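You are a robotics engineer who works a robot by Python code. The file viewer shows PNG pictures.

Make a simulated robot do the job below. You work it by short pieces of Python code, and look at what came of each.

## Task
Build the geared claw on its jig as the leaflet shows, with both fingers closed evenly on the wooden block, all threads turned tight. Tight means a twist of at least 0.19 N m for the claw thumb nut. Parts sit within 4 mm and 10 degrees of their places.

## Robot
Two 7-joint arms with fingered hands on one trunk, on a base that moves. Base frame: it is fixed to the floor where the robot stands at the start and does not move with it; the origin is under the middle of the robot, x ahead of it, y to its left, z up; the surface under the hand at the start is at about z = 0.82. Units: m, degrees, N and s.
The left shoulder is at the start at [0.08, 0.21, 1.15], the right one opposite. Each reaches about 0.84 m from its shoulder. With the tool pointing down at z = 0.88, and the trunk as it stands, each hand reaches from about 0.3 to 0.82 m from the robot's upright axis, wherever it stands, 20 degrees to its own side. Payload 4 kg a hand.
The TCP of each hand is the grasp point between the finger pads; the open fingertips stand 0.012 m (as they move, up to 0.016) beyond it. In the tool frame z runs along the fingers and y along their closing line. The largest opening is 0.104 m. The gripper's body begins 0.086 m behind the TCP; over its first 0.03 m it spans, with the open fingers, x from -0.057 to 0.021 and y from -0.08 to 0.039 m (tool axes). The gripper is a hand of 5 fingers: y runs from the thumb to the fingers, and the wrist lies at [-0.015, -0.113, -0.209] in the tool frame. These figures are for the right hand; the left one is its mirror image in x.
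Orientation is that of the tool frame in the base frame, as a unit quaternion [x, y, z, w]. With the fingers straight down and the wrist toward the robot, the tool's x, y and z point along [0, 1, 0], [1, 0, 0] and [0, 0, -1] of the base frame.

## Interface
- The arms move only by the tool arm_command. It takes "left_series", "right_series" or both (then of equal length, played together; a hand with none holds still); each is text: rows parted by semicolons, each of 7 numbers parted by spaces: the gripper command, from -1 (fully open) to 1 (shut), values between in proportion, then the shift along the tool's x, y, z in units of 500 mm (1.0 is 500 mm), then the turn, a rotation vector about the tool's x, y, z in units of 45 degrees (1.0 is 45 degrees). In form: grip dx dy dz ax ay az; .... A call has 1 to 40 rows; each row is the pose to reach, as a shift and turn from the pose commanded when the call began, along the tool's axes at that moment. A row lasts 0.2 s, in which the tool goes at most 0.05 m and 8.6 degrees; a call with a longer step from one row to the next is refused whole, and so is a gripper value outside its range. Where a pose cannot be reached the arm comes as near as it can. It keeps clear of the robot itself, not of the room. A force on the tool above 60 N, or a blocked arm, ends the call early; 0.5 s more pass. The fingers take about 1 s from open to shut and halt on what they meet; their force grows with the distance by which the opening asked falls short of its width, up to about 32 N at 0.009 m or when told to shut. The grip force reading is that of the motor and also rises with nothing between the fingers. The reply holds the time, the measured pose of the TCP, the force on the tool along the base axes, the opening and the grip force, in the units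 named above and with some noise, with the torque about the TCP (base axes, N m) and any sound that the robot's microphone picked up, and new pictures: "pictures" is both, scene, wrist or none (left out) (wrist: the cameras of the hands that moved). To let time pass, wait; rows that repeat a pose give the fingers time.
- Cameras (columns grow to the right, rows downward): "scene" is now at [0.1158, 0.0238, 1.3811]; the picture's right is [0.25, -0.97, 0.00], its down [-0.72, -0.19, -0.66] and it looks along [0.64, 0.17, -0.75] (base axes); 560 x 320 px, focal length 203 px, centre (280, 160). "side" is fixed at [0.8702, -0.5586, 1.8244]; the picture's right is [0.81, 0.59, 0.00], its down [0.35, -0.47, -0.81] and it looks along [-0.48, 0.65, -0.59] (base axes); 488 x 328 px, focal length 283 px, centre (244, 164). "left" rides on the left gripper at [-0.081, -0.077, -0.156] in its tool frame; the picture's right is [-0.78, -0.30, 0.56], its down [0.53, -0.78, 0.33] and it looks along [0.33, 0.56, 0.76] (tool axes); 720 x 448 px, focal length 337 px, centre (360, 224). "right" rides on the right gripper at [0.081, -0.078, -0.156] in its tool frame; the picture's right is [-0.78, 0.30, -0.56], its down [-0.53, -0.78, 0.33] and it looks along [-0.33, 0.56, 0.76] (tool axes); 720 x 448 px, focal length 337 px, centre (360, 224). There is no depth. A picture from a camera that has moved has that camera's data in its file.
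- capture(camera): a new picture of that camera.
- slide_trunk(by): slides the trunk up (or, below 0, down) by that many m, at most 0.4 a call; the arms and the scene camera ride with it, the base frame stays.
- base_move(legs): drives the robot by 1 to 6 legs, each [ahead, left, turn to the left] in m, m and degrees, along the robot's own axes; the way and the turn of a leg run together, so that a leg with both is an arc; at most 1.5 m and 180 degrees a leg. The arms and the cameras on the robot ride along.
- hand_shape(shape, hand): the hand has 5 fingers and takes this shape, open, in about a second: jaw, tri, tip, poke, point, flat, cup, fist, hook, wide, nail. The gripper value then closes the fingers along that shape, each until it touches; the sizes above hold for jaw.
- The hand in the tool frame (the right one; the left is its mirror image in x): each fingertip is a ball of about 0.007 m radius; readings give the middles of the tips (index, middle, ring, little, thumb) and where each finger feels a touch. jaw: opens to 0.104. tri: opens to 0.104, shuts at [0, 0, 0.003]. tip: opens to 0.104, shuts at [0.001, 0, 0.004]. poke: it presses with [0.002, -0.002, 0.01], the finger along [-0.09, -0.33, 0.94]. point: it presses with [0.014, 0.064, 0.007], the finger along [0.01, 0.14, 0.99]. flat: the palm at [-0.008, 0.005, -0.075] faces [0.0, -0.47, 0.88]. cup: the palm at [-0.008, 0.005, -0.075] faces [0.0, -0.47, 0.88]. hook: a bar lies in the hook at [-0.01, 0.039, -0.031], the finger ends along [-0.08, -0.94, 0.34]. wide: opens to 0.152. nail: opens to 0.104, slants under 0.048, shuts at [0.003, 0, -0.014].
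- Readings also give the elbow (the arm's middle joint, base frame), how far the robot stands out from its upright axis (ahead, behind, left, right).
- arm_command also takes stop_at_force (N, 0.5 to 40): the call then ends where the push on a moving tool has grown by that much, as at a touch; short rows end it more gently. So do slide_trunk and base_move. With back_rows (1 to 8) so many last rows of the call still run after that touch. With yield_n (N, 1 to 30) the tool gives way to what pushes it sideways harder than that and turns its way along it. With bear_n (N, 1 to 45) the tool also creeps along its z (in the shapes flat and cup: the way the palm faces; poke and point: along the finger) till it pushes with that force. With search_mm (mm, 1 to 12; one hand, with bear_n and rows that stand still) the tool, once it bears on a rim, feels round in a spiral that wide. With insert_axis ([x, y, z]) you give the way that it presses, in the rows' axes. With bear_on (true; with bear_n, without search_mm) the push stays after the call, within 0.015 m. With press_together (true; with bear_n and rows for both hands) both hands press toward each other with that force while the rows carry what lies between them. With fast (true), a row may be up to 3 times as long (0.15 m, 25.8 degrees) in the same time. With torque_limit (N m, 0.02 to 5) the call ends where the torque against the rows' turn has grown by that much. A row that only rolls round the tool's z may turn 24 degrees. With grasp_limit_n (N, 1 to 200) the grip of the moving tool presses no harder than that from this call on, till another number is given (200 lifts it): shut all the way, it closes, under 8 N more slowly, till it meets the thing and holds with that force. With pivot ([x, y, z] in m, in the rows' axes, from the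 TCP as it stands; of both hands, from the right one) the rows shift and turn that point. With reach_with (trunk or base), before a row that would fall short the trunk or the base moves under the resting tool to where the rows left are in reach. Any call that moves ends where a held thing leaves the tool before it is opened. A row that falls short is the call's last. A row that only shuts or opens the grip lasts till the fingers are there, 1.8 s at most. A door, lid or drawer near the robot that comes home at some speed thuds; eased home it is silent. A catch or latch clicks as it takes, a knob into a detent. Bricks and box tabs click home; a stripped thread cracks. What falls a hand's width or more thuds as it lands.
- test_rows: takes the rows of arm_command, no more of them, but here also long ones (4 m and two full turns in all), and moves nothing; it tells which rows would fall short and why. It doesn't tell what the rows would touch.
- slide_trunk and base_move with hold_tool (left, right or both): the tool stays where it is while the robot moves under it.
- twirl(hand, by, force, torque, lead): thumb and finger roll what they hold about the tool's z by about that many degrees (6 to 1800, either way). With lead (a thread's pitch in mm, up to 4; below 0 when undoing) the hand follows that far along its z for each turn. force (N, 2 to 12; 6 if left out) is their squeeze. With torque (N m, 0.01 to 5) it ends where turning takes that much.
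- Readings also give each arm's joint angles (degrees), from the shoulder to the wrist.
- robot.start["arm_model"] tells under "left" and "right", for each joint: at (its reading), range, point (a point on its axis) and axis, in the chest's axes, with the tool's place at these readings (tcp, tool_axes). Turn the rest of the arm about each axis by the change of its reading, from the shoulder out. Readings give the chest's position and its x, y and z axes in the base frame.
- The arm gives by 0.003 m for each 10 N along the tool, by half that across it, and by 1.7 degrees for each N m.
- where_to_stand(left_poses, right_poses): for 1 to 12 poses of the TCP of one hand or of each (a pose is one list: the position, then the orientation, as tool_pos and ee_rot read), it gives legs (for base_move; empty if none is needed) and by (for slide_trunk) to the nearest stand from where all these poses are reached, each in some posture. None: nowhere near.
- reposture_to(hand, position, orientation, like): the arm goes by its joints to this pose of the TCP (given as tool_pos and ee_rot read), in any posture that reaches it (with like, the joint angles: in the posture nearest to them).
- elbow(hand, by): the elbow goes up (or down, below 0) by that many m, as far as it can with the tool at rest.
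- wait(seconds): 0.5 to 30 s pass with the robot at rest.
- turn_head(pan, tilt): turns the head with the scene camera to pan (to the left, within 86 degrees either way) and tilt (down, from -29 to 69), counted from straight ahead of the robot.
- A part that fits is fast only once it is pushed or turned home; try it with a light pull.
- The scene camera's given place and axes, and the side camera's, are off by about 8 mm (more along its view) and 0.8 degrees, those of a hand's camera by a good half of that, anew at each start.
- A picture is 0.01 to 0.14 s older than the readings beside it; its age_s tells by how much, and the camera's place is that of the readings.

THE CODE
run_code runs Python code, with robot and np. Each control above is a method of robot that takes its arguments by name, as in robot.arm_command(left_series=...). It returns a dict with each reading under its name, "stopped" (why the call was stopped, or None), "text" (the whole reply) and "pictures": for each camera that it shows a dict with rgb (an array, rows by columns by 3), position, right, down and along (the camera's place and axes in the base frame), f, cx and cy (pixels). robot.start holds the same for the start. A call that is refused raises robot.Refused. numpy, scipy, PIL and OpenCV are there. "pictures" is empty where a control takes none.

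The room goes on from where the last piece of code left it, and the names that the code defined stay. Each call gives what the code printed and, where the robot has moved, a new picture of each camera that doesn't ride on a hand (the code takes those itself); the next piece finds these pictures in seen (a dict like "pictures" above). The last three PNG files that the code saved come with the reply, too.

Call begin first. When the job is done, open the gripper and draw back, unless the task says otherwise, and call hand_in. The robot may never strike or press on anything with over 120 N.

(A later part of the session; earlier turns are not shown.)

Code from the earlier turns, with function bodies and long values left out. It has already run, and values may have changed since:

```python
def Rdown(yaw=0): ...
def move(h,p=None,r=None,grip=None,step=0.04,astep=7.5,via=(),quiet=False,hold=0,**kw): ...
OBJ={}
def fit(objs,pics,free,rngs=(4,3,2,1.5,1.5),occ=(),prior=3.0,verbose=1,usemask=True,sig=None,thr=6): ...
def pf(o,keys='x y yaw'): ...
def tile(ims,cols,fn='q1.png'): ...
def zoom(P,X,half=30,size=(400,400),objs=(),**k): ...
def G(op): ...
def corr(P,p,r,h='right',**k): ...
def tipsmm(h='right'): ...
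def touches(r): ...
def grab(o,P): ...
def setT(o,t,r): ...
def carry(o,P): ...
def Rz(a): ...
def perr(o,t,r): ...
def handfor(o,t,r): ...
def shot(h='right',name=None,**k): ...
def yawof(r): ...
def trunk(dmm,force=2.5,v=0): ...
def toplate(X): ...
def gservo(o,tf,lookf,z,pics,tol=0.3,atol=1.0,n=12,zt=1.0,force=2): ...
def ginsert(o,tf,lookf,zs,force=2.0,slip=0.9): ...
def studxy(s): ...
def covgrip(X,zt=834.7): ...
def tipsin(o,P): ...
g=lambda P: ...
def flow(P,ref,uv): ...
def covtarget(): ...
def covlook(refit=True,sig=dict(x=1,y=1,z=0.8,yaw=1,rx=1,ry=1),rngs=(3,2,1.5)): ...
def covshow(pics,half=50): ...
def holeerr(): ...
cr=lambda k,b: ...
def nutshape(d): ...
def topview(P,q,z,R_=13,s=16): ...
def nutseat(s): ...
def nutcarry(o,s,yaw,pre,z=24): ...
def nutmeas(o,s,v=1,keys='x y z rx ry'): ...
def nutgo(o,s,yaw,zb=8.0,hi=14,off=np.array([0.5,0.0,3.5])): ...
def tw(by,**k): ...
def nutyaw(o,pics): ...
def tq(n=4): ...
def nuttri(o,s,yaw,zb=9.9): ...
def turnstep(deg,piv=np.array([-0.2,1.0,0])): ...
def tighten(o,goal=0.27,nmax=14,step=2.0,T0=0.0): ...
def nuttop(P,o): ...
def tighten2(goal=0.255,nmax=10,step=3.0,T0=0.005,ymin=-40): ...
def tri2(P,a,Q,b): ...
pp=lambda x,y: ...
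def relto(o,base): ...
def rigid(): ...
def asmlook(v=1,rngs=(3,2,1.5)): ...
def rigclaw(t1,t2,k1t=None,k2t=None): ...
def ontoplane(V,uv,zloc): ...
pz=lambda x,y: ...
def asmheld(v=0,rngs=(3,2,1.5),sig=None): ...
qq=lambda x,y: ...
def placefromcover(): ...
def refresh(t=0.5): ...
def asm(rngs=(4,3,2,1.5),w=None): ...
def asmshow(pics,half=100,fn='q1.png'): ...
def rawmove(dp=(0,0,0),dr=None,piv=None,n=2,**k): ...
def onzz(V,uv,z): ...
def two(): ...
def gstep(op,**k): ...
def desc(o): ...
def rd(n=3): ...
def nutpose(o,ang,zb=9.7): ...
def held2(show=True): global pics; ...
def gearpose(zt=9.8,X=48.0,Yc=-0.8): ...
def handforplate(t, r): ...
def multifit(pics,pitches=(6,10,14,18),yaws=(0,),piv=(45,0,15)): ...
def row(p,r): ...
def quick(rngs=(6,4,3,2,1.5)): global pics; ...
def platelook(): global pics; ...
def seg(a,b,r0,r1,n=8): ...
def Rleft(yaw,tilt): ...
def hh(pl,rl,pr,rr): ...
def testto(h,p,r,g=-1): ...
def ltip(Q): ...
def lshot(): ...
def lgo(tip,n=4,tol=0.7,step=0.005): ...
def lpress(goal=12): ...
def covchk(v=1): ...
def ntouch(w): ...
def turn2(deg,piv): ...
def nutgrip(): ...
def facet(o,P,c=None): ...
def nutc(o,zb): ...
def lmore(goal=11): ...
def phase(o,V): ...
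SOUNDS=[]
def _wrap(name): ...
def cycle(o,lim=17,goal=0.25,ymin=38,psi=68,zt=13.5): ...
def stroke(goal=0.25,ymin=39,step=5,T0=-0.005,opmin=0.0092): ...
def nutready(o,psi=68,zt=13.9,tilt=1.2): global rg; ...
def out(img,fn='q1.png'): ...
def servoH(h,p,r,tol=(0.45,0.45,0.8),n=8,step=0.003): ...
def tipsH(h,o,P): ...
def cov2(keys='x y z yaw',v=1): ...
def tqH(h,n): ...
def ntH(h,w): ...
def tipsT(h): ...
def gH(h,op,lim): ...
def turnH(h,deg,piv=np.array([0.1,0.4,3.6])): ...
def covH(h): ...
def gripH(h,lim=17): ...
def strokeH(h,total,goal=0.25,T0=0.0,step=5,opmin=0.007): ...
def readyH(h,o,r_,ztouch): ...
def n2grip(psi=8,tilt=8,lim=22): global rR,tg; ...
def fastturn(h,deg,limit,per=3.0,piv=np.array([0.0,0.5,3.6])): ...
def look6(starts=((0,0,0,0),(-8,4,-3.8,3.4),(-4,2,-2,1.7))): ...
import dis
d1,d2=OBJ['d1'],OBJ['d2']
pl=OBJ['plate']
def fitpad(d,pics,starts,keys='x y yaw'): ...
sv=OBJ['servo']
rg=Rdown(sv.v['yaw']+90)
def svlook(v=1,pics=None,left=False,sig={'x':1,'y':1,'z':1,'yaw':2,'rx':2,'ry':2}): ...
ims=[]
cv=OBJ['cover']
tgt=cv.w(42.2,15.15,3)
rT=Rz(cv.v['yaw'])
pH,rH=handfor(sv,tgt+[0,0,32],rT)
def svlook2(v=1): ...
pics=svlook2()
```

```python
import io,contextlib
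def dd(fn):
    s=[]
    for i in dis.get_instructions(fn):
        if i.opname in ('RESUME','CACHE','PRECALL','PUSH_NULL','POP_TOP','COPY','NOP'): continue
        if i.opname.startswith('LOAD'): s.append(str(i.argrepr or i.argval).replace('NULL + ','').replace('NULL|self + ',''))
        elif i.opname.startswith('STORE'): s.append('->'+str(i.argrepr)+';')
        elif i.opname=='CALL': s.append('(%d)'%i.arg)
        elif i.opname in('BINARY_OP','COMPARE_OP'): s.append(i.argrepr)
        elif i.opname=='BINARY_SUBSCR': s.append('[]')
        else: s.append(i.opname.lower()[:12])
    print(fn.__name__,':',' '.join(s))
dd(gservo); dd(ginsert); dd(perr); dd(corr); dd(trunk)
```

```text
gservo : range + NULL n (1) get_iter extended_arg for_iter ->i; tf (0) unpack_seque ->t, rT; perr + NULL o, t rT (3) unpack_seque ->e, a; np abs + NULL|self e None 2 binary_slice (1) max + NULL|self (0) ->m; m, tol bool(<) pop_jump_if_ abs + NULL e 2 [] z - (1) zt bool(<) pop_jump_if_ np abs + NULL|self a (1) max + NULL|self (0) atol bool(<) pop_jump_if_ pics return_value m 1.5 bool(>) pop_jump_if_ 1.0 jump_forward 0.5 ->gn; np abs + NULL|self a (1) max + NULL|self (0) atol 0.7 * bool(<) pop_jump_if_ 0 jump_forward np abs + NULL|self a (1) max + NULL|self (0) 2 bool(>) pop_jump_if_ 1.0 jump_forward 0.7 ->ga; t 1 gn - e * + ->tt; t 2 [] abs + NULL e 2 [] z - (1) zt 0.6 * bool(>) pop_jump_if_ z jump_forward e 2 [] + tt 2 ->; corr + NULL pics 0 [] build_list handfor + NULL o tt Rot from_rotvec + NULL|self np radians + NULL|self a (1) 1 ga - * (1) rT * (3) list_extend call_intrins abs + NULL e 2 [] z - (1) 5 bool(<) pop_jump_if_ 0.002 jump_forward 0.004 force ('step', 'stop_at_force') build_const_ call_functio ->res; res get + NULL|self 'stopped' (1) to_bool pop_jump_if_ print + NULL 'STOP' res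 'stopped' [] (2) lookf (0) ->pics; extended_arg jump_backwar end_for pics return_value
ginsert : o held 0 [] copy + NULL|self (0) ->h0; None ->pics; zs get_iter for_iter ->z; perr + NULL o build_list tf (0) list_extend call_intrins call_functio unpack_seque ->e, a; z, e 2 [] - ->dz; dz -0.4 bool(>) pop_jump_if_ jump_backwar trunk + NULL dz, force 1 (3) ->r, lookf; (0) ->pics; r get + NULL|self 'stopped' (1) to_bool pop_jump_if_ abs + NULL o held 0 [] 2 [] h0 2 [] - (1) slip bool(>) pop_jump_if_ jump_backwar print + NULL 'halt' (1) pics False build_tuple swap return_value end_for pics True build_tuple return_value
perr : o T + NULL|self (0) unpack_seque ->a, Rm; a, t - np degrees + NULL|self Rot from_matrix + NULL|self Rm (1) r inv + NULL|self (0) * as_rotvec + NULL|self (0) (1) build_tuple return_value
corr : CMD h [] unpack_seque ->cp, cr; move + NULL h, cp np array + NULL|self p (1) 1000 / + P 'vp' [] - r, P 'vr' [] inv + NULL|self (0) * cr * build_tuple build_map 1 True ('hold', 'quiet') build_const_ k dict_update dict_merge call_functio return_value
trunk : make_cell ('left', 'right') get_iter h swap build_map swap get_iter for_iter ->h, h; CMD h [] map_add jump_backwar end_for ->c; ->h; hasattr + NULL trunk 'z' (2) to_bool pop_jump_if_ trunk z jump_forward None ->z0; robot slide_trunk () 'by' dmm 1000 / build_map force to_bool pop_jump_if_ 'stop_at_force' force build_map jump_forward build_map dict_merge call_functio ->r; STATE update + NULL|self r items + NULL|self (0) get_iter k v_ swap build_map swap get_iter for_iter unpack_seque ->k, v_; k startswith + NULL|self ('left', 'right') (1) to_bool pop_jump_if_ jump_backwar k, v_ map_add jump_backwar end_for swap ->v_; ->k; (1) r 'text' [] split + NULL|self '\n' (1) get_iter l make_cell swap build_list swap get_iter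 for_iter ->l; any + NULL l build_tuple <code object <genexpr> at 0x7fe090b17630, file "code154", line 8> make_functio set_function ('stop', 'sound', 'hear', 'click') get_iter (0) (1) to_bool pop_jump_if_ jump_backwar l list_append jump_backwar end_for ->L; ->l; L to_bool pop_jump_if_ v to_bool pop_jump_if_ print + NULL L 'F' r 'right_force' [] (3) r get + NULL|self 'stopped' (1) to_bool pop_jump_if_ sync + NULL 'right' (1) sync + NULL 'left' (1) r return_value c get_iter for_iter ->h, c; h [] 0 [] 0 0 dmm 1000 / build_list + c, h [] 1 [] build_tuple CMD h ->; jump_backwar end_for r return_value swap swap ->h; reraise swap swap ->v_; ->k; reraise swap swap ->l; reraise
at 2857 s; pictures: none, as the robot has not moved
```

```python
def svtf(): return cv.w(42.2,15.15,3),Rz(cv.v['yaw'])
def svlk():
    P=shot(occ=[sv,cv],verbose=0)
    carry(sv,P)
    Q=lshot()
    fit([sv],[P,Q],pf(sv,'x y z yaw rx ry'),rngs=(3,2,1.5),thr=3,verbose=0)
    with contextlib.redirect_stdout(io.StringIO()): grab(sv,P)
    fit([cv],[P,Q],pf(cv,'x y yaw'),rngs=(2,1.5),thr=3,verbose=0,occ=[sv,OBJ['n1'],OBJ['n2']])
    e,a=perr(sv,*svtf())
    print('e',np.round(e,2),'a',np.round(a,2),'hand',np.round(sv.held[0],2),'cv',np.round([cv.v[k] for k in ('x','y','yaw')],2))
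    return [P,Q]
pics=gservo(sv,svtf,svlk,20,pics,tol=0.3,atol=0.7,n=10,zt=1.5)
tile([zoom(X_,tgt+[0,-10,20],45,(700,600),objs=o_) for X_ in pics for o_ in ([sv,cv],[])],2,'q1.png')
```

```text
e [ 0.69  0.17 19.06] a [-0.41 -0.52 -0.29] hand [10.29 -0.43 29.18] cv [570.73 524.62 -89.19]
e [-0.18  0.49 21.72] a [ 0.03 -0.08 -0.2 ] hand [10.36 -0.4  29.07] cv [570.68 524.64 -89.2 ]
e [ 0.04  0.27 20.06] a [ 0.48 -0.05 -0.05] hand [10.7  -0.48 28.81] cv [570.69 524.62 -89.18]
at 2860 s; pictures: scene, side, q1.png
```

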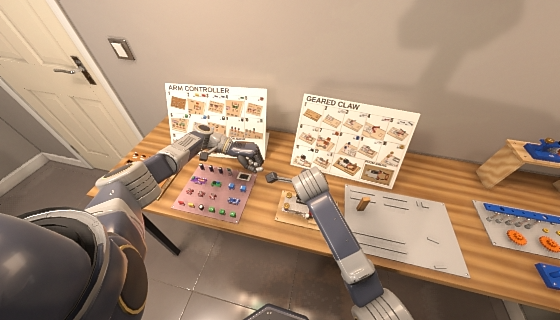

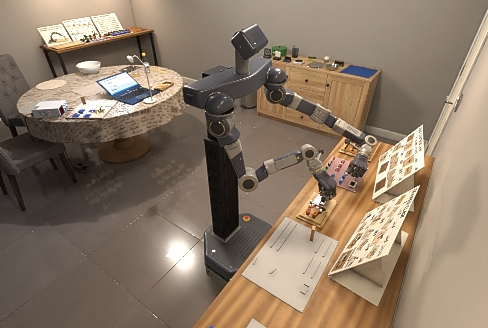

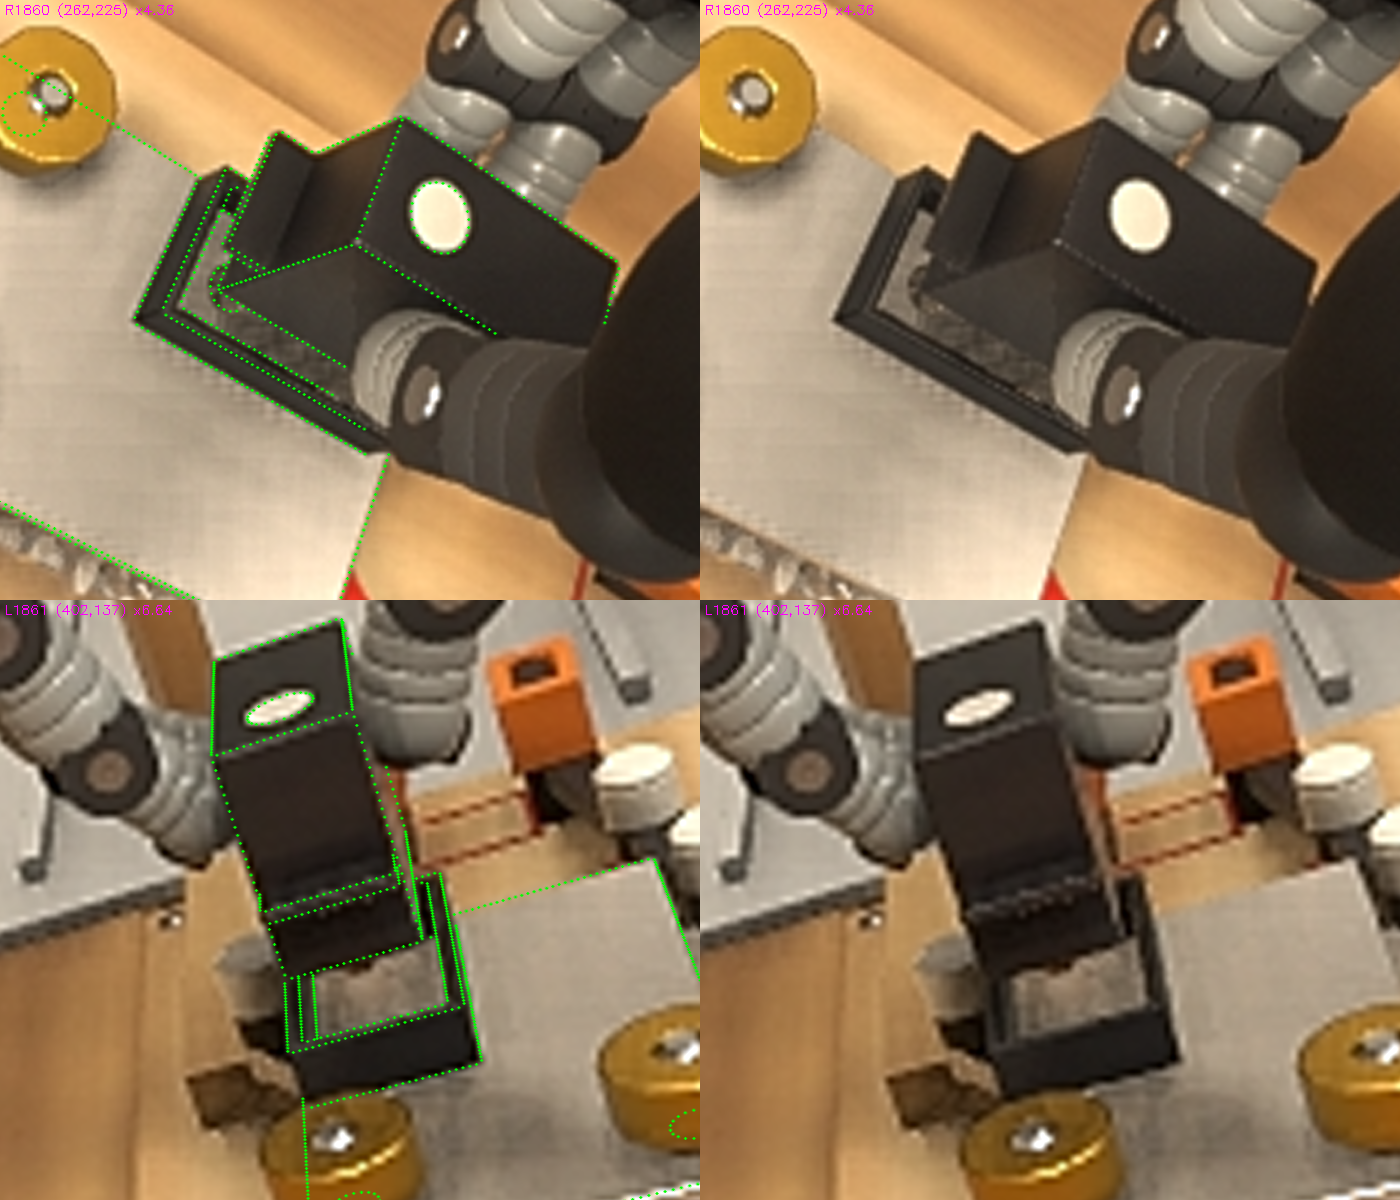

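```python
pics,ok=ginsert(sv,svtf,svlk,[12],force=2.5)
e,a=perr(sv,*svtf())
if np.abs(e[:2]).max()>0.5: pics=gservo(sv,svtf,svlk,12,pics,tol=0.35,atol=0.9,n=8,zt=1.3)
pics,ok=ginsert(sv,svtf,svlk,[8.5,6],force=2.5)
print(ok,rd())
tile([zoom(X_,tgt+[0,-10,15],45,(700,600),objs=o_) for X_ in pics for o_ in ([sv,cv],[])],2,'q1.png')
```

```text
[] F [0.2, 0.3, -0.7]
e [ 0.26 -0.56 11.74] a [-0.86 -0.05 -1.62] hand [10.17 -0.11 29.04] cv [570.67 524.61 -89.15]
e [ 0.95 -0.58 11.09] a [-0.93 -0.2  -0.61] hand [ 9.92  0.01 29.1 ] cv [570.69 524.58 -89.2 ]
e [ 0.03  0.2  12.27] a [-0.45  0.03 -0.05] hand [ 9.88  0.09 29.19] cv [570.71 524.56 -89.22]
[] F [0.0, 0.4, -0.5]
e [ 0.07 -0.01  9.09] a [-0.68  0.48  0.88] hand [ 9.51 -0.27 29.07] cv [570.72 524.55 -89.17]
['stopped: the force on the tool changed by as much as was asked; the commanded pose is now the measured one'] F [-0.4, 1.0, 1.3]
e [-0.38 -0.16  9.21] a [-0.84  1.2   1.24] hand [ 9.55 -0.83 28.65] cv [570.78 524.55 -89.18]
halt
   op 0.0169 gf 7.3 F [-0.28, 0.48, 0.43] T [0.01, 0.04, -0.01] tips [[8.4, 14.9, 3.7], [-9.2, 13.8, 2.5], [-0.1, -15.7, 2.8]] ['right_touch: [[0.0088, 0.0094, 0.0041], [-0.0082, 0.0083, 0.0029], -, -, [-0.0004, -0.0112, 0.0029]]']
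   op 0.0169 gf 6.4 F [-0.31, 0.28, 0.48] T [0.02, 0.03, -0.03] tips [[8.4, 14.9, 3.7], [-9.2, 13.8, 2.5], [-0.1, -15.7, 2.8]] ['right_touch: [[0.0091, 0.0092, 0.0038], [-0.0082, 0.0097, 0.0029], -, -, [0.0, -0.011, 0.0024]]']
   op 0.0169 gf 6.7 F [-0.16, 0.35, 0.42] T [-0.01, 0.0, 0.01] tips [[8.4, 14.9, 3.7], [-9.2, 13.8, 2.5], [-0.1, -15.7, 2.8]] ['right_touch: [[0.009, 0.0086, 0.0049], [-0.0079, 0.0096, 0.0037], -, -, [-0.0004, -0.0105, 0.0025]]']
False {'stopped': None, 'text': 'clock: 2865.4\nleft_tool_pos: [0.6319, 0.6434, 0.9046]\nleft_ee_rot: [0.946, 0.118, -0.109, 0.283]\nleft_force: [0.1, 0.2, 0.4]\nleft_mean force: [-0.32, 0.09, 0.32]\nleft_ft_torque: [0.0, 0.03, 0.03]\nleft_opening: 0.0\nleft_grasp_force: 0.1\nleft_shape: fist\nleft_fingertips: [[-0.0057, -0.0064, -0.0583], [0.0098, -0.0069, -0.0579], [0.0247, -0.0097, -0.0632], [0.0373, -0.0081, -0.068], [-0.02, 0.0178, -0.0199]]\nleft_joint angles: [40.6, 61.4, -81.8, 30.8, 137.7, -86.3, -93.6]\nleft_elbow: [0.3552, 0.8359, 1.1133]\nright_tool_pos: [0.5872, 0.4732, 0.8963]\nright_ee_rot: [0.687, 0.727, -0.006, 0.003]\nright_force: [-0.9, 0.6, 0.7]\nright_mean force: [-0.16, 0.35, 0.42]\nright_ft_torque: [-0.01, 0.0, 0.01]\nright_opening: 0.0169\nright_grasp_force: 6.7\nright_shape: tri\nright_fingertips: [[0.0084, 0.0149, 0.0037], [-0.0092, 0.0138, 0.0025], [-0.0247, -0.004, -0.0659], [-0.0364, -0.0063, -0.0699], [-0.0001, -0.0157, 0.0028]]\nright_touch: [[0.009, 0.0086, 0.0049], [-0.0079, 0.0096, 0.0037], -, -, [-0.0004, -0.0105, 0.0025]]\nright_joint angles: [-20.2, 26.1, -21.6, 86.8, -13.2, -81.9, 36.5]\nright_elbow: [0.2764, 0.2649, 0.9788]\ntrunk travel left (down, up): [-0.634, 0.206]\nrobot x, y, heading: [0.0843, 0.4428, -0.7]\nstands out: [0.621, 0.27, 0.47, 0.291]\nchest position: [0.0892, 0.4449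, 1.2587]\nchest axes: [[0.9999, -0.0106, -0.0026], [0.0106, 0.9999, -0.0012], [0.0026, 0.0012, 1.0]]\nhead pan, tilt: [14.7, 48.4]', 'clock': 2865.4, 'left_tool_pos': [0.6319, 0.6434, 0.9046], 'left_ee_rot': [0.946, 0.118, -0.109, 0.283], 'left_force': [0.1, 0.2, 0.4], 'left_mean force': [-0.32, 0.09, 0.32], 'left_ft_torque': [0.0, 0.03, 0.03], 'left_opening': 0.0, 'left_grasp_force': 0.1, 'left_shape': 'fist', 'left_fingertips': [[-0.0057, -0.0064, -0.0583], [0.0098, -0.0069, -0.0579], [0.0247, -0.0097, -0.0632], [0.0373, -0.0081, -0.068], [-0.02, 0.0178, -0.0199]], 'left_joint angles': [40.6, 61.4, -81.8, 30.8, 137.7, -86.3, -93.6], 'left_elbow': [0.3552, 0.8359, 1.1133], 'right_tool_pos': [0.5872, 0.4732, 0.8963], 'right_ee_rot': [0.687, 0.727, -0.006, 0.003], 'right_force': [-0.9, 0.6, 0.7], 'right_mean force': [-0.16, 0.35, 0.42], 'right_ft_torque': [-0.01, 0.0, 0.01], 'right_opening': 0.0169, 'right_grasp_force': 6.7, 'right_shape': 'tri', 'right_fingertips': [[0.0084, 0.0149, 0.0037], [-0.0092, 0.0138, 0.0025], [-0.0247, -0.004, -0.0659], [-0.0364, -0.0063, -0.0699], [-0.0001, -0.0157, 0.0028]], 'right_touch': [[0.009, 0.0086, 0.0049], [-0.0079, 0.0096, 0.0037], None, None, [-0.0004, -0.0105, 0.0025]], 'right_joint angles': [-20.2, 26.1, -21.6, 86.8, -13.2, -81.9, 36.5], 'right_elbow': [0.2764, 0.2649, 0.9788], 'trunk travel left (down, up)': [-0.634, 0.206], 'robot x, y, heading': [0.0843, 0.4428, -0.7], 'stands out': [0.621, 0.27, 0.47, 0.291], 'chest position': [0.0892, 0.4449, 1.2587], 'chest axes': [[0.9999, -0.0106, -0.0026], [0.0106, 0.9999, -0.0012], [0.0026, 0.0012, 1.0]], 'head pan, tilt': [14.7, 48.4], 'pictures': {}}
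at 2865 s; pictures: scene, side, q1.png
```

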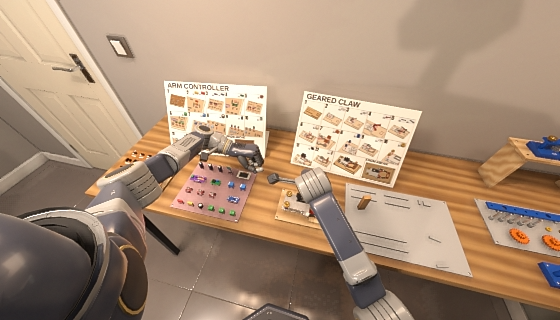

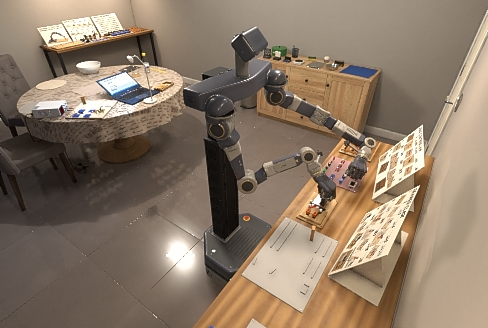

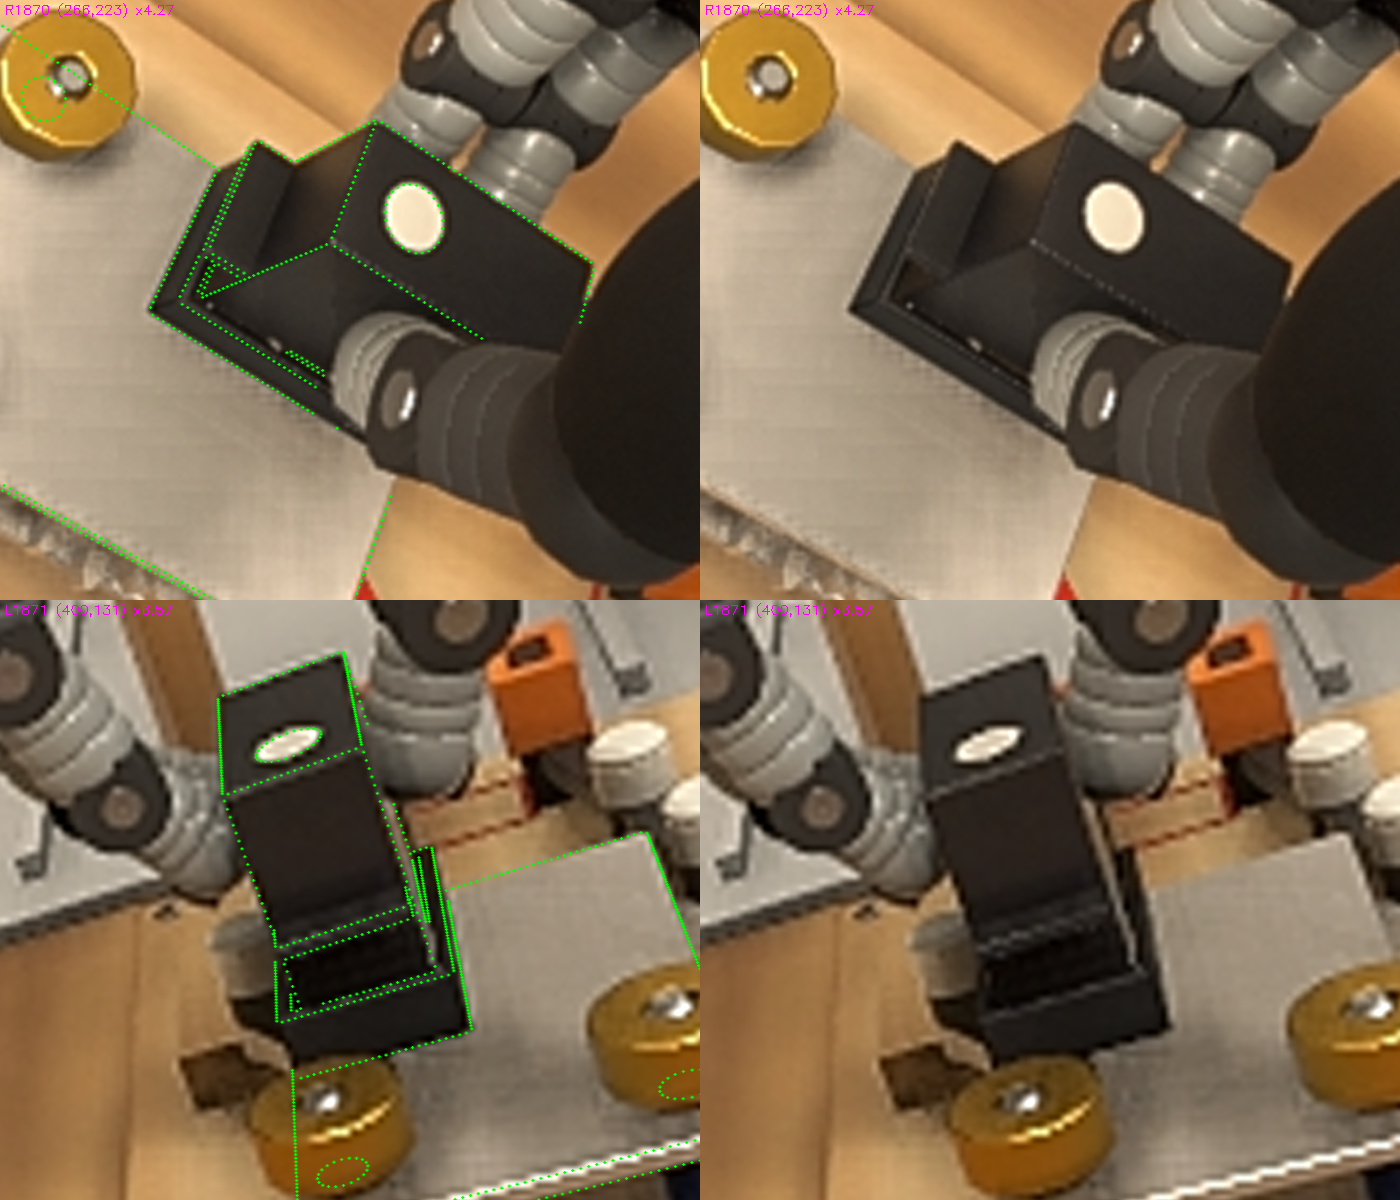

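```python
def svtf(): return cv.w(41.95,15.0,3),Rz(cv.v['yaw'])
r=trunk(1.5,4); pics=svlk()
pics=gservo(sv,svtf,svlk,10.5,pics,tol=0.3,atol=0.6,n=8,zt=1.3)
pics,ok=ginsert(sv,svtf,svlk,[8.5,6.5],force=2.5)
print(ok); _=rd(2)
tile([zoom(X_,tgt+[0,-10,15],45,(700,600),objs=o_) for X_ in pics for o_ in ([sv,cv],[])],2,'q1.png')
```

```text
e [ 0.32 -1.19  9.64] a [-0.91  1.    1.57] hand [ 9.26 -0.59 29.16] cv [570.72 524.55 -89.18]
e [ 0.24 -0.09 11.09] a [-0.24  0.14  0.67] hand [ 9.24 -0.59 29.22] cv [570.72 524.57 -89.19]
e [ 0.6   0.01 11.41] a [ 0.23  0.21 -0.17] hand [ 9.67 -0.54 28.95] cv [570.73 524.54 -89.16]
e [ 0.64  0.51 10.3 ] a [-0.14  0.41 -0.31] hand [ 9.48 -0.61 28.98] cv [570.72 524.58 -89.19]
e [0.09 0.08 9.66] a [-0.01  0.39 -0.34] hand [ 9.51 -0.58 29.03] cv [570.72 524.55 -89.21]
[] F [-1.0, 1.1, 1.1]
e [ 0.2  -0.1   8.97] a [-0.04  0.5  -0.34] hand [ 9.52 -0.68 28.85] cv [570.69 524.52 -89.13]
[] F [0.5, -0.9, -0.9]
e [-0.41  0.12  6.42] a [-0.57  0.12 -0.14] hand [ 9.28 -0.48 29.07] cv [570.84 524.49 -89.22]
True
   op 0.0174 gf 7.4 F [-0.23, -0.15, -0.42] T [0.0, -0.03, 0.02] tips [[8.4, 14.9, 3.7], [-9.0, 14.1, 4.2], [-0.1, -15.7, 2.8]] ['right_touch: [[0.0088, 0.0103, 0.0035], [-0.008, 0.0085, 0.0023], -, -, [0.0001, -0.0114, 0.0034]]']
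   op 0.0174 gf 7.2 F [-0.03, 0.0, -0.76] T [0.0, 0.03, 0.0] tips [[8.4, 14.9, 3.7], [-9.0, 14.1, 4.2], [-0.1, -15.7, 2.8]] ['right_touch: [[0.0089, 0.0097, 0.0038], [-0.008, 0.0087, 0.0027], -, -, [0.0, -0.0113, 0.0022]]']
at 2871 s; pictures: scene, side, q1.png
```

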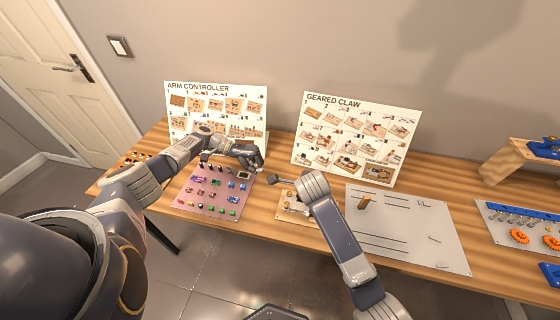

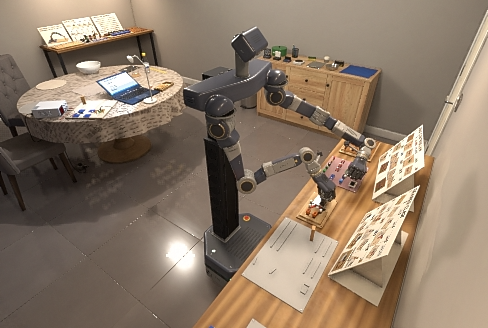

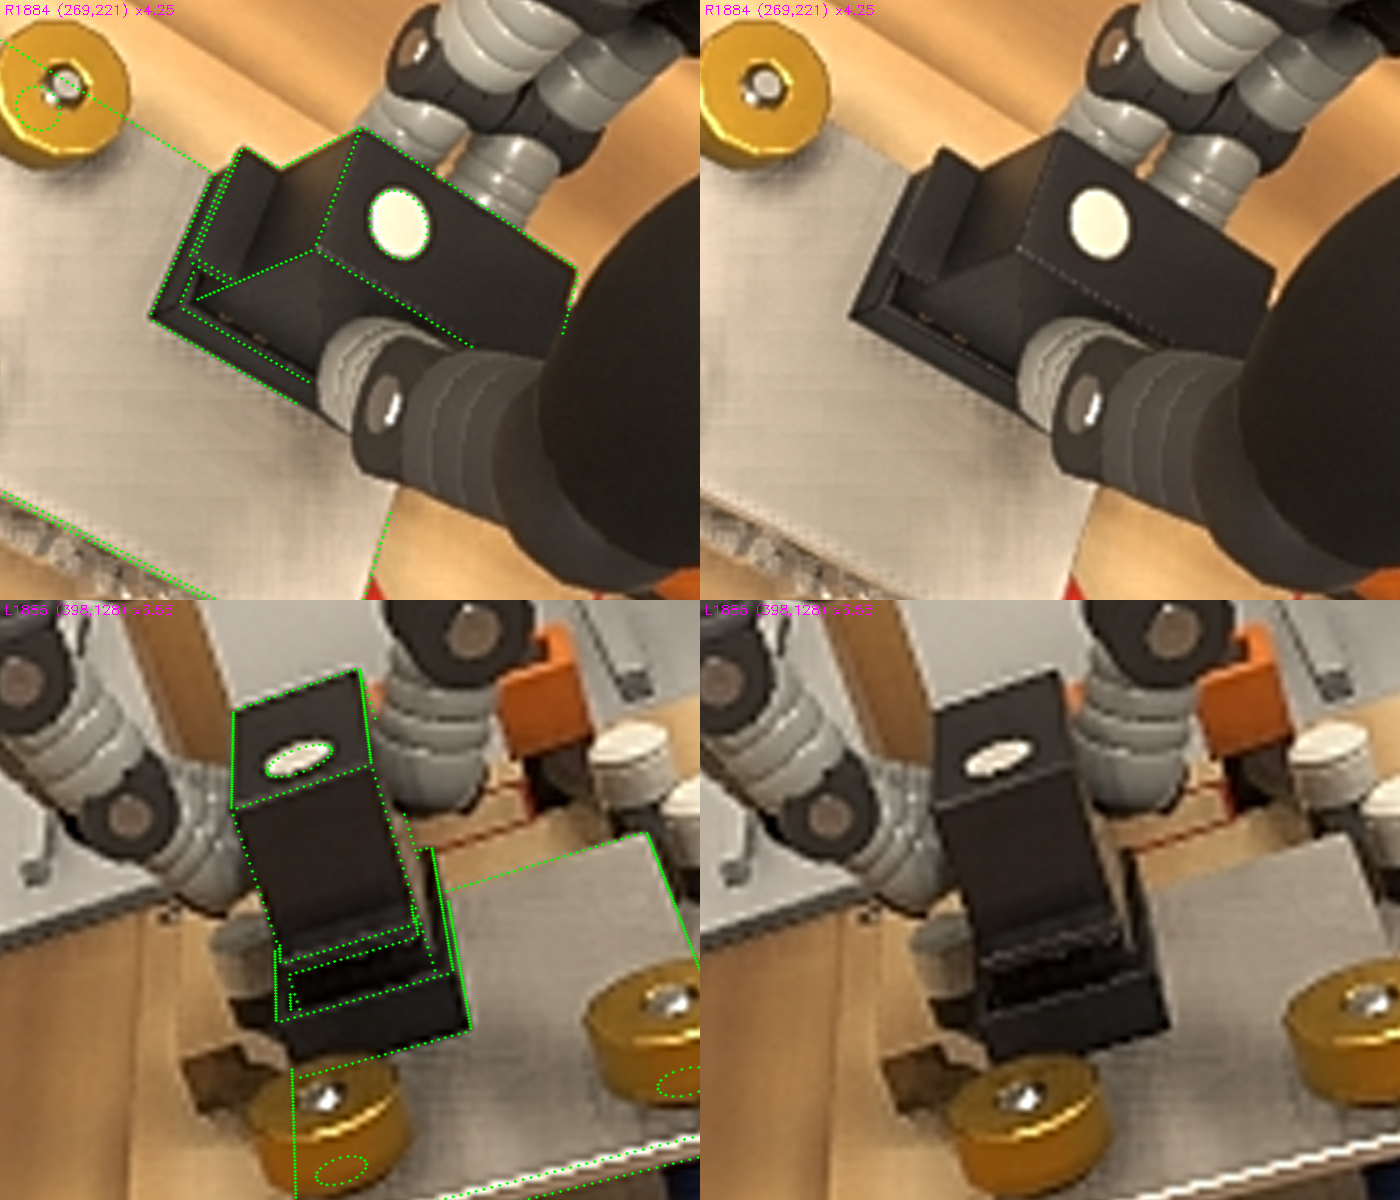

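```python
def svtf(): return cv.w(41.95,14.7,3),Rz(cv.v['yaw'])
pics,ok=ginsert(sv,svtf,svlk,[4,2,0.5,-0.5],force=3)
print(ok); _=rd(2); print(SOUNDS[-3:])
tile([zoom(X_,tgt+[0,-10,15],45,(700,600),objs=o_) for X_ in pics for o_ in ([sv,cv],[])],2,'q1.png')
```

```text
[] F [0.7, -0.3, -0.6]
e [0.36 0.17 4.02] a [-0.35  0.42 -0.32] hand [ 9.44 -0.6  29.  ] cv [570.79 524.5  -89.16]
[] F [-0.1, 0.0, -1.0]
e [0.31 0.16 2.05] a [-0.49  0.75 -0.29] hand [ 9.6  -0.89 28.95] cv [570.8  524.49 -89.16]
[] F [0.5, 0.5, 1.9]
e [-2.34  0.75  1.48] a [-0.17  3.81 -0.48] hand [10.06 -2.8  28.28] cv [570.83 524.46 -89.21]
   !! slide_trunk heard: snap
['heard: snap', 'stopped: the force on the tool changed by as much as was asked; the commanded pose is now the measured one'] F [-0.8, -0.6, 0.7]
e [-2.57  0.92  1.73] a [ 0.44  4.55 -0.39] hand [10.53 -3.51 27.82] cv [570.82 524.51 -89.17]
halt
False
   op 0.0175 gf 7.0 F [-0.57, -0.26, 0.55] T [0.03, 0.0, -0.02] tips [[8.4, 14.9, 3.7], [-8.8, 13.7, 3.1], [-0.1, -15.7, 2.8]] ['right_touch: [[0.009, 0.0092, 0.004], [-0.0076, 0.0092, 0.0034], -, -, [-0.0001, -0.0119, 0.0024]]']
   op 0.0175 gf 7.1 F [0.13, 0.27, 0.29] T [0.01, 0.03, 0.0] tips [[8.4, 14.9, 3.7], [-8.8, 13.7, 3.1], [-0.1, -15.7, 2.8]] ['right_touch: [[0.009, 0.0095, 0.0042], [-0.0081, 0.0099, 0.0032], -, -, [0.0, -0.0109, 0.0034]]']
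[(2875.1, 'heard: snap')]
at 2876 s; pictures: scene, side, q1.png
```

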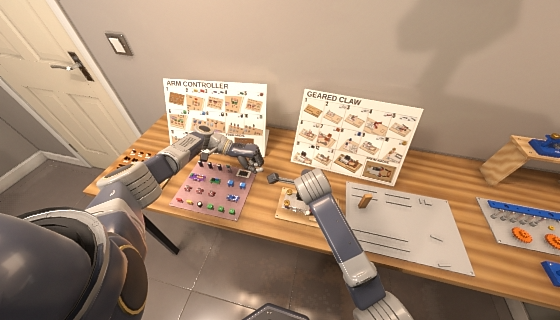

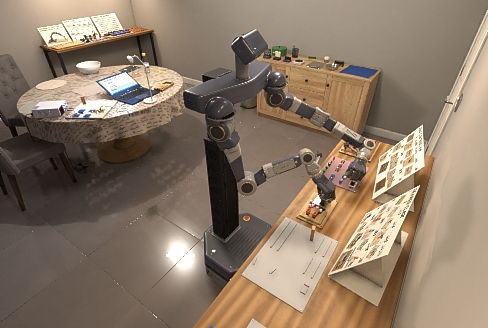

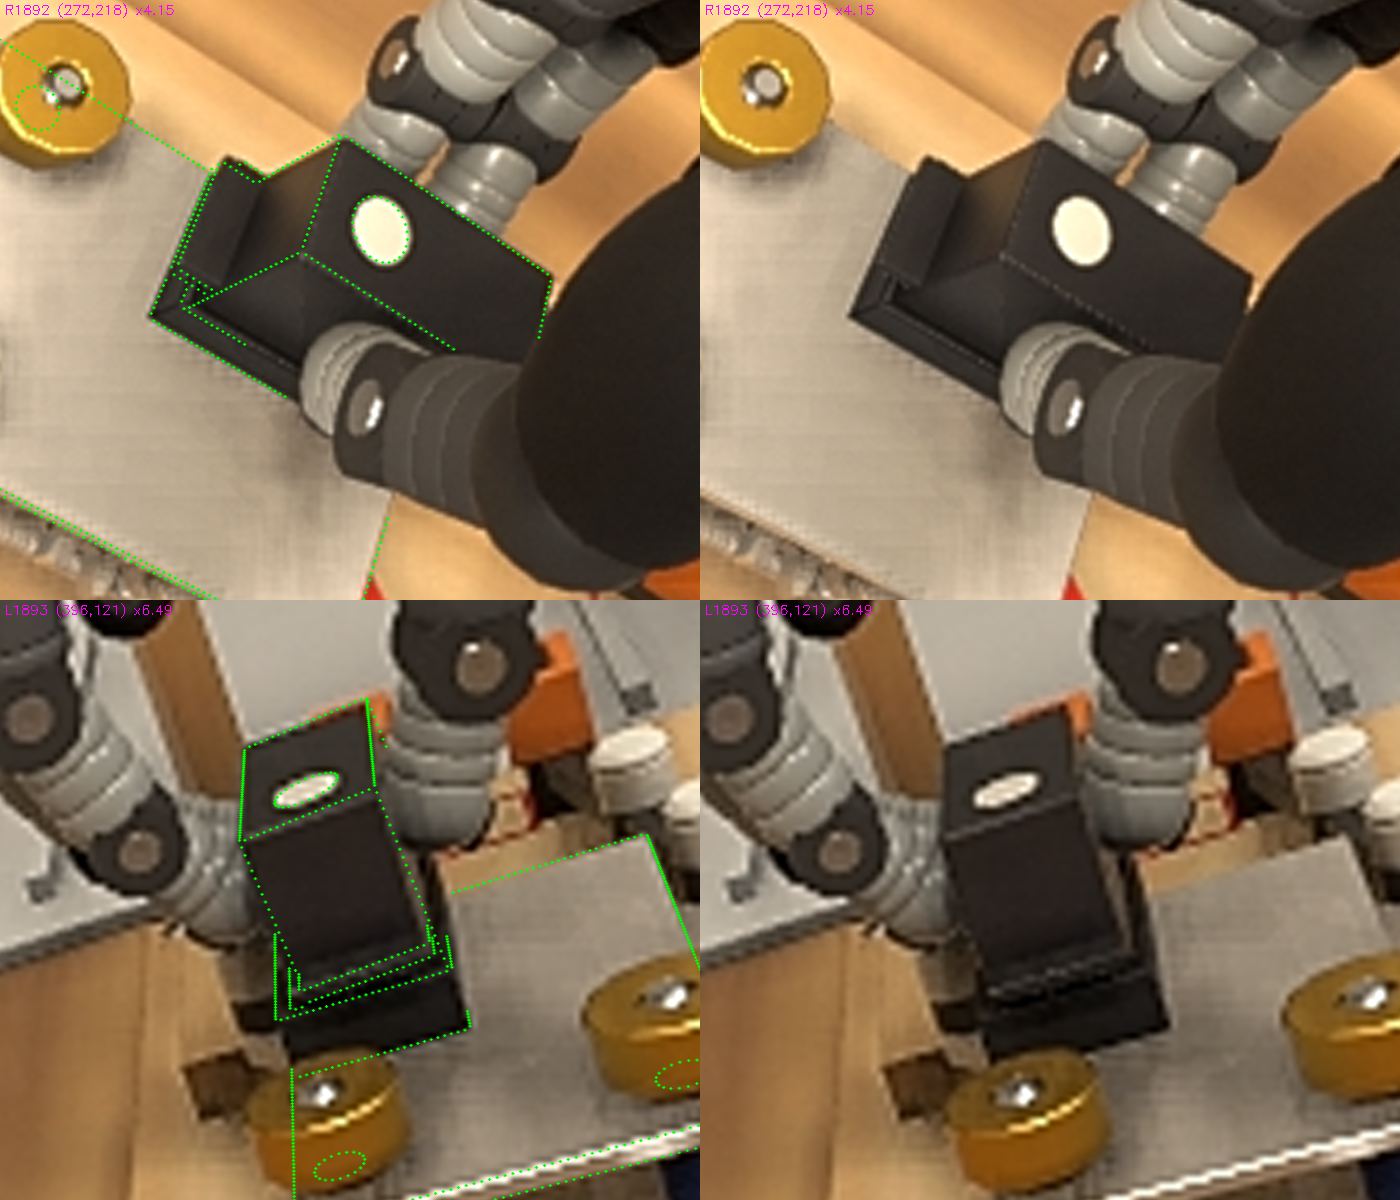

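```python
r=move('right',grip=G(30),hold=3,quiet=True)
print(touches(r),r['right_opening'],r['right_force'],r['right_tool_pos'])
sv.held=None
r=trunk(25,4)
P=shot(occ=[sv,cv],verbose=0); Q=lshot()
t_,r_=svtf(); setT(sv,t_+[0,0,0.7],r_)
fit([sv],[P,Q],pf(sv,'x y z yaw rx ry'),rngs=(3,2,1.5),thr=3,verbose=1,occ=[cv])
fit([cv],[P,Q],pf(cv,'x y yaw'),rngs=(2,1.5),thr=3,verbose=0,occ=[sv,OBJ['n1'],OBJ['n2']])
print(perr(sv,*svtf()),np.round([cv.v[k] for k in ('x','y','yaw')],2))
pics=[P,Q]
tile([zoom(X_,tgt+[0,-10,15],45,(700,600),objs=o_) for X_ in pics for o_ in ([sv,cv],[])],2,'q1.png')
```

```text
[] 0.0295 [0.2, -0.1, -0.2] [0.5877, 0.4732, 0.888]
n=481 med=0.33 | servo.x=586.26(0.22) servo.y=482.98(0.16) servo.z=859.68(0.13) servo.yaw=-89.15(0.23) servo.rx=0.16(0.29) servo.ry=0.36(0.40)
(array([0.0968, 0.1583, 0.884 ]), array([0.1577, 0.3557, 0.0007])) [570.85 524.55 -89.15]
at 2880 s; pictures: scene, side, q1.png
```

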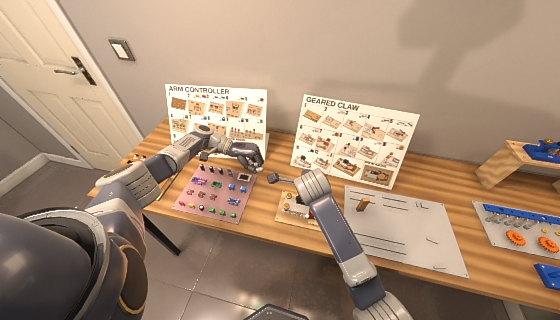

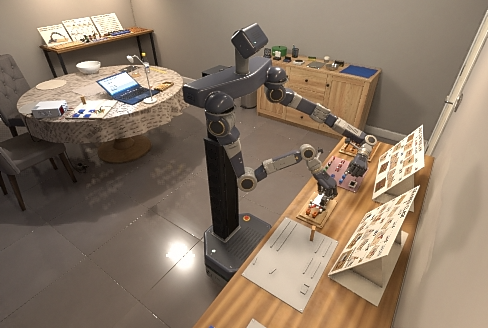

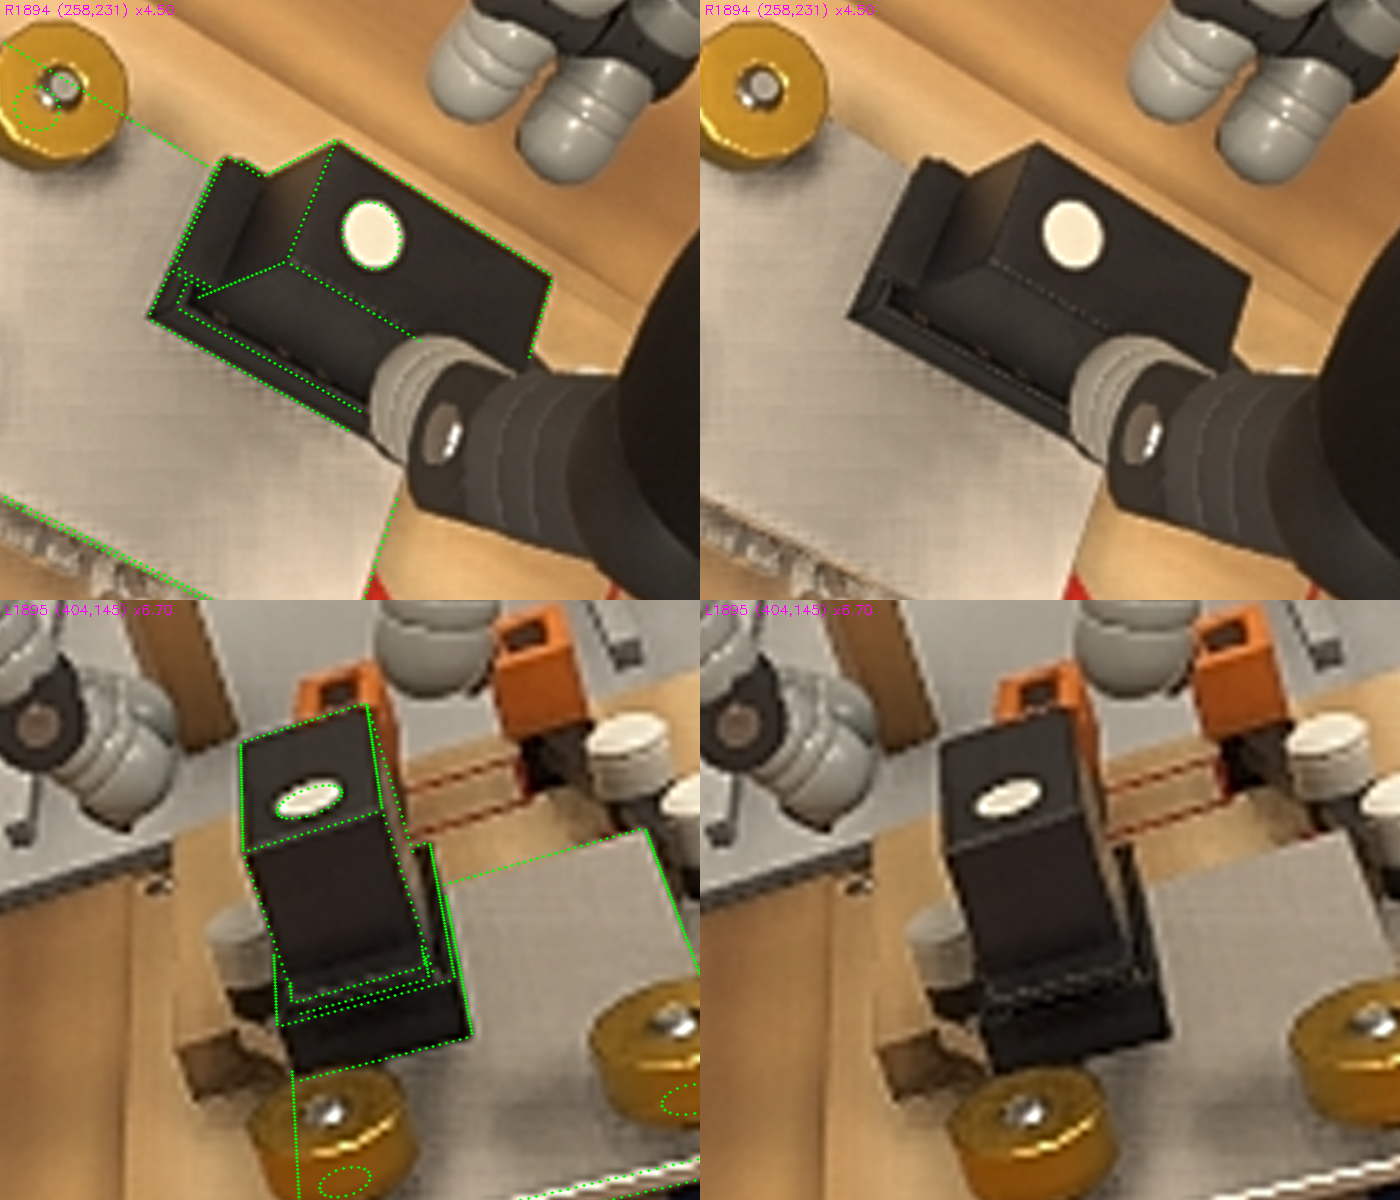

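```python
placefromcover()
r0=Rdown(0.8)
move('right',np.array([590,470,925])/1000,r0,quiet=True,step=0.01)
move('right',np.array([600,378,915])/1000,r0,grip=G(46),quiet=True,step=0.02,hold=2)
def padlook2(v=1,left=True,rngs=(5,4,3,2,1.5),occ=()):
    P=shot(occ=[sv,cv,d1,d2]+list(occ),verbose=0); pics=[P]
    if left: pics.append(lshot())
    fit([cv],pics,pf(cv,'x y yaw'),rngs=(2,1.5),thr=3,verbose=0,occ=[sv,OBJ['n1'],OBJ['n2']])
    w=cv.w(-6,0,-18.3); pl.v.update(x=w[0],y=w[1],yaw=cv.v['yaw'])
    for d in (d1,d2):
        fit([d],pics,pf(d,'x y yaw'),rngs=rngs,thr=4,verbose=0,occ=[sv]+[x for x in (d1,d2) if x is not d]+list(occ))
    if v: print('far',np.round(toplate(d1.w(0,0,0))[:2],2),round(d1.v['yaw']-cv.v['yaw'],1),'near',np.round(toplate(d2.w(0,0,0))[:2],2),round(d2.v['yaw']-cv.v['yaw'],1),'cv',np.round([cv.v[k] for k in ('x','y','yaw')],2))
    return pics
d1.v.update(x=586.8,y=377.0,z=854.3,yaw=-93.2); d2.v.update(x=553.3,y=377.1,z=854.3,yaw=-90.4)
pics=padlook2()
print(tipsmm(), pics[0]['tips'])
def padshow2(pics,half=45,objs=None):
    objs=objs or [d1,d2]
    tile([zoom(X_,pl.w(150,0,22),half,(700,600),objs=o_) for X_ in pics for o_ in (objs,[])],2,'q1.png')
padshow2(pics)
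```

```text
far [153.87  13.38] -3.7 near [153.13 -20.08] -1.0 cv [570.82 524.64 -89.  ]
[[8.9, 28.6, 4.4], [-8.4, 29.4, 4.0], [0.6, -30.0, 3.6]] [[ 0.0089  0.0286  0.0044]
 [-0.0084  0.0294  0.004 ]
 [-0.0257 -0.0061 -0.0562]
 [-0.036  -0.0081 -0.0622]
 [ 0.0006 -0.03    0.0036]]
at 2883 s; pictures: scene, side, q1.png
```

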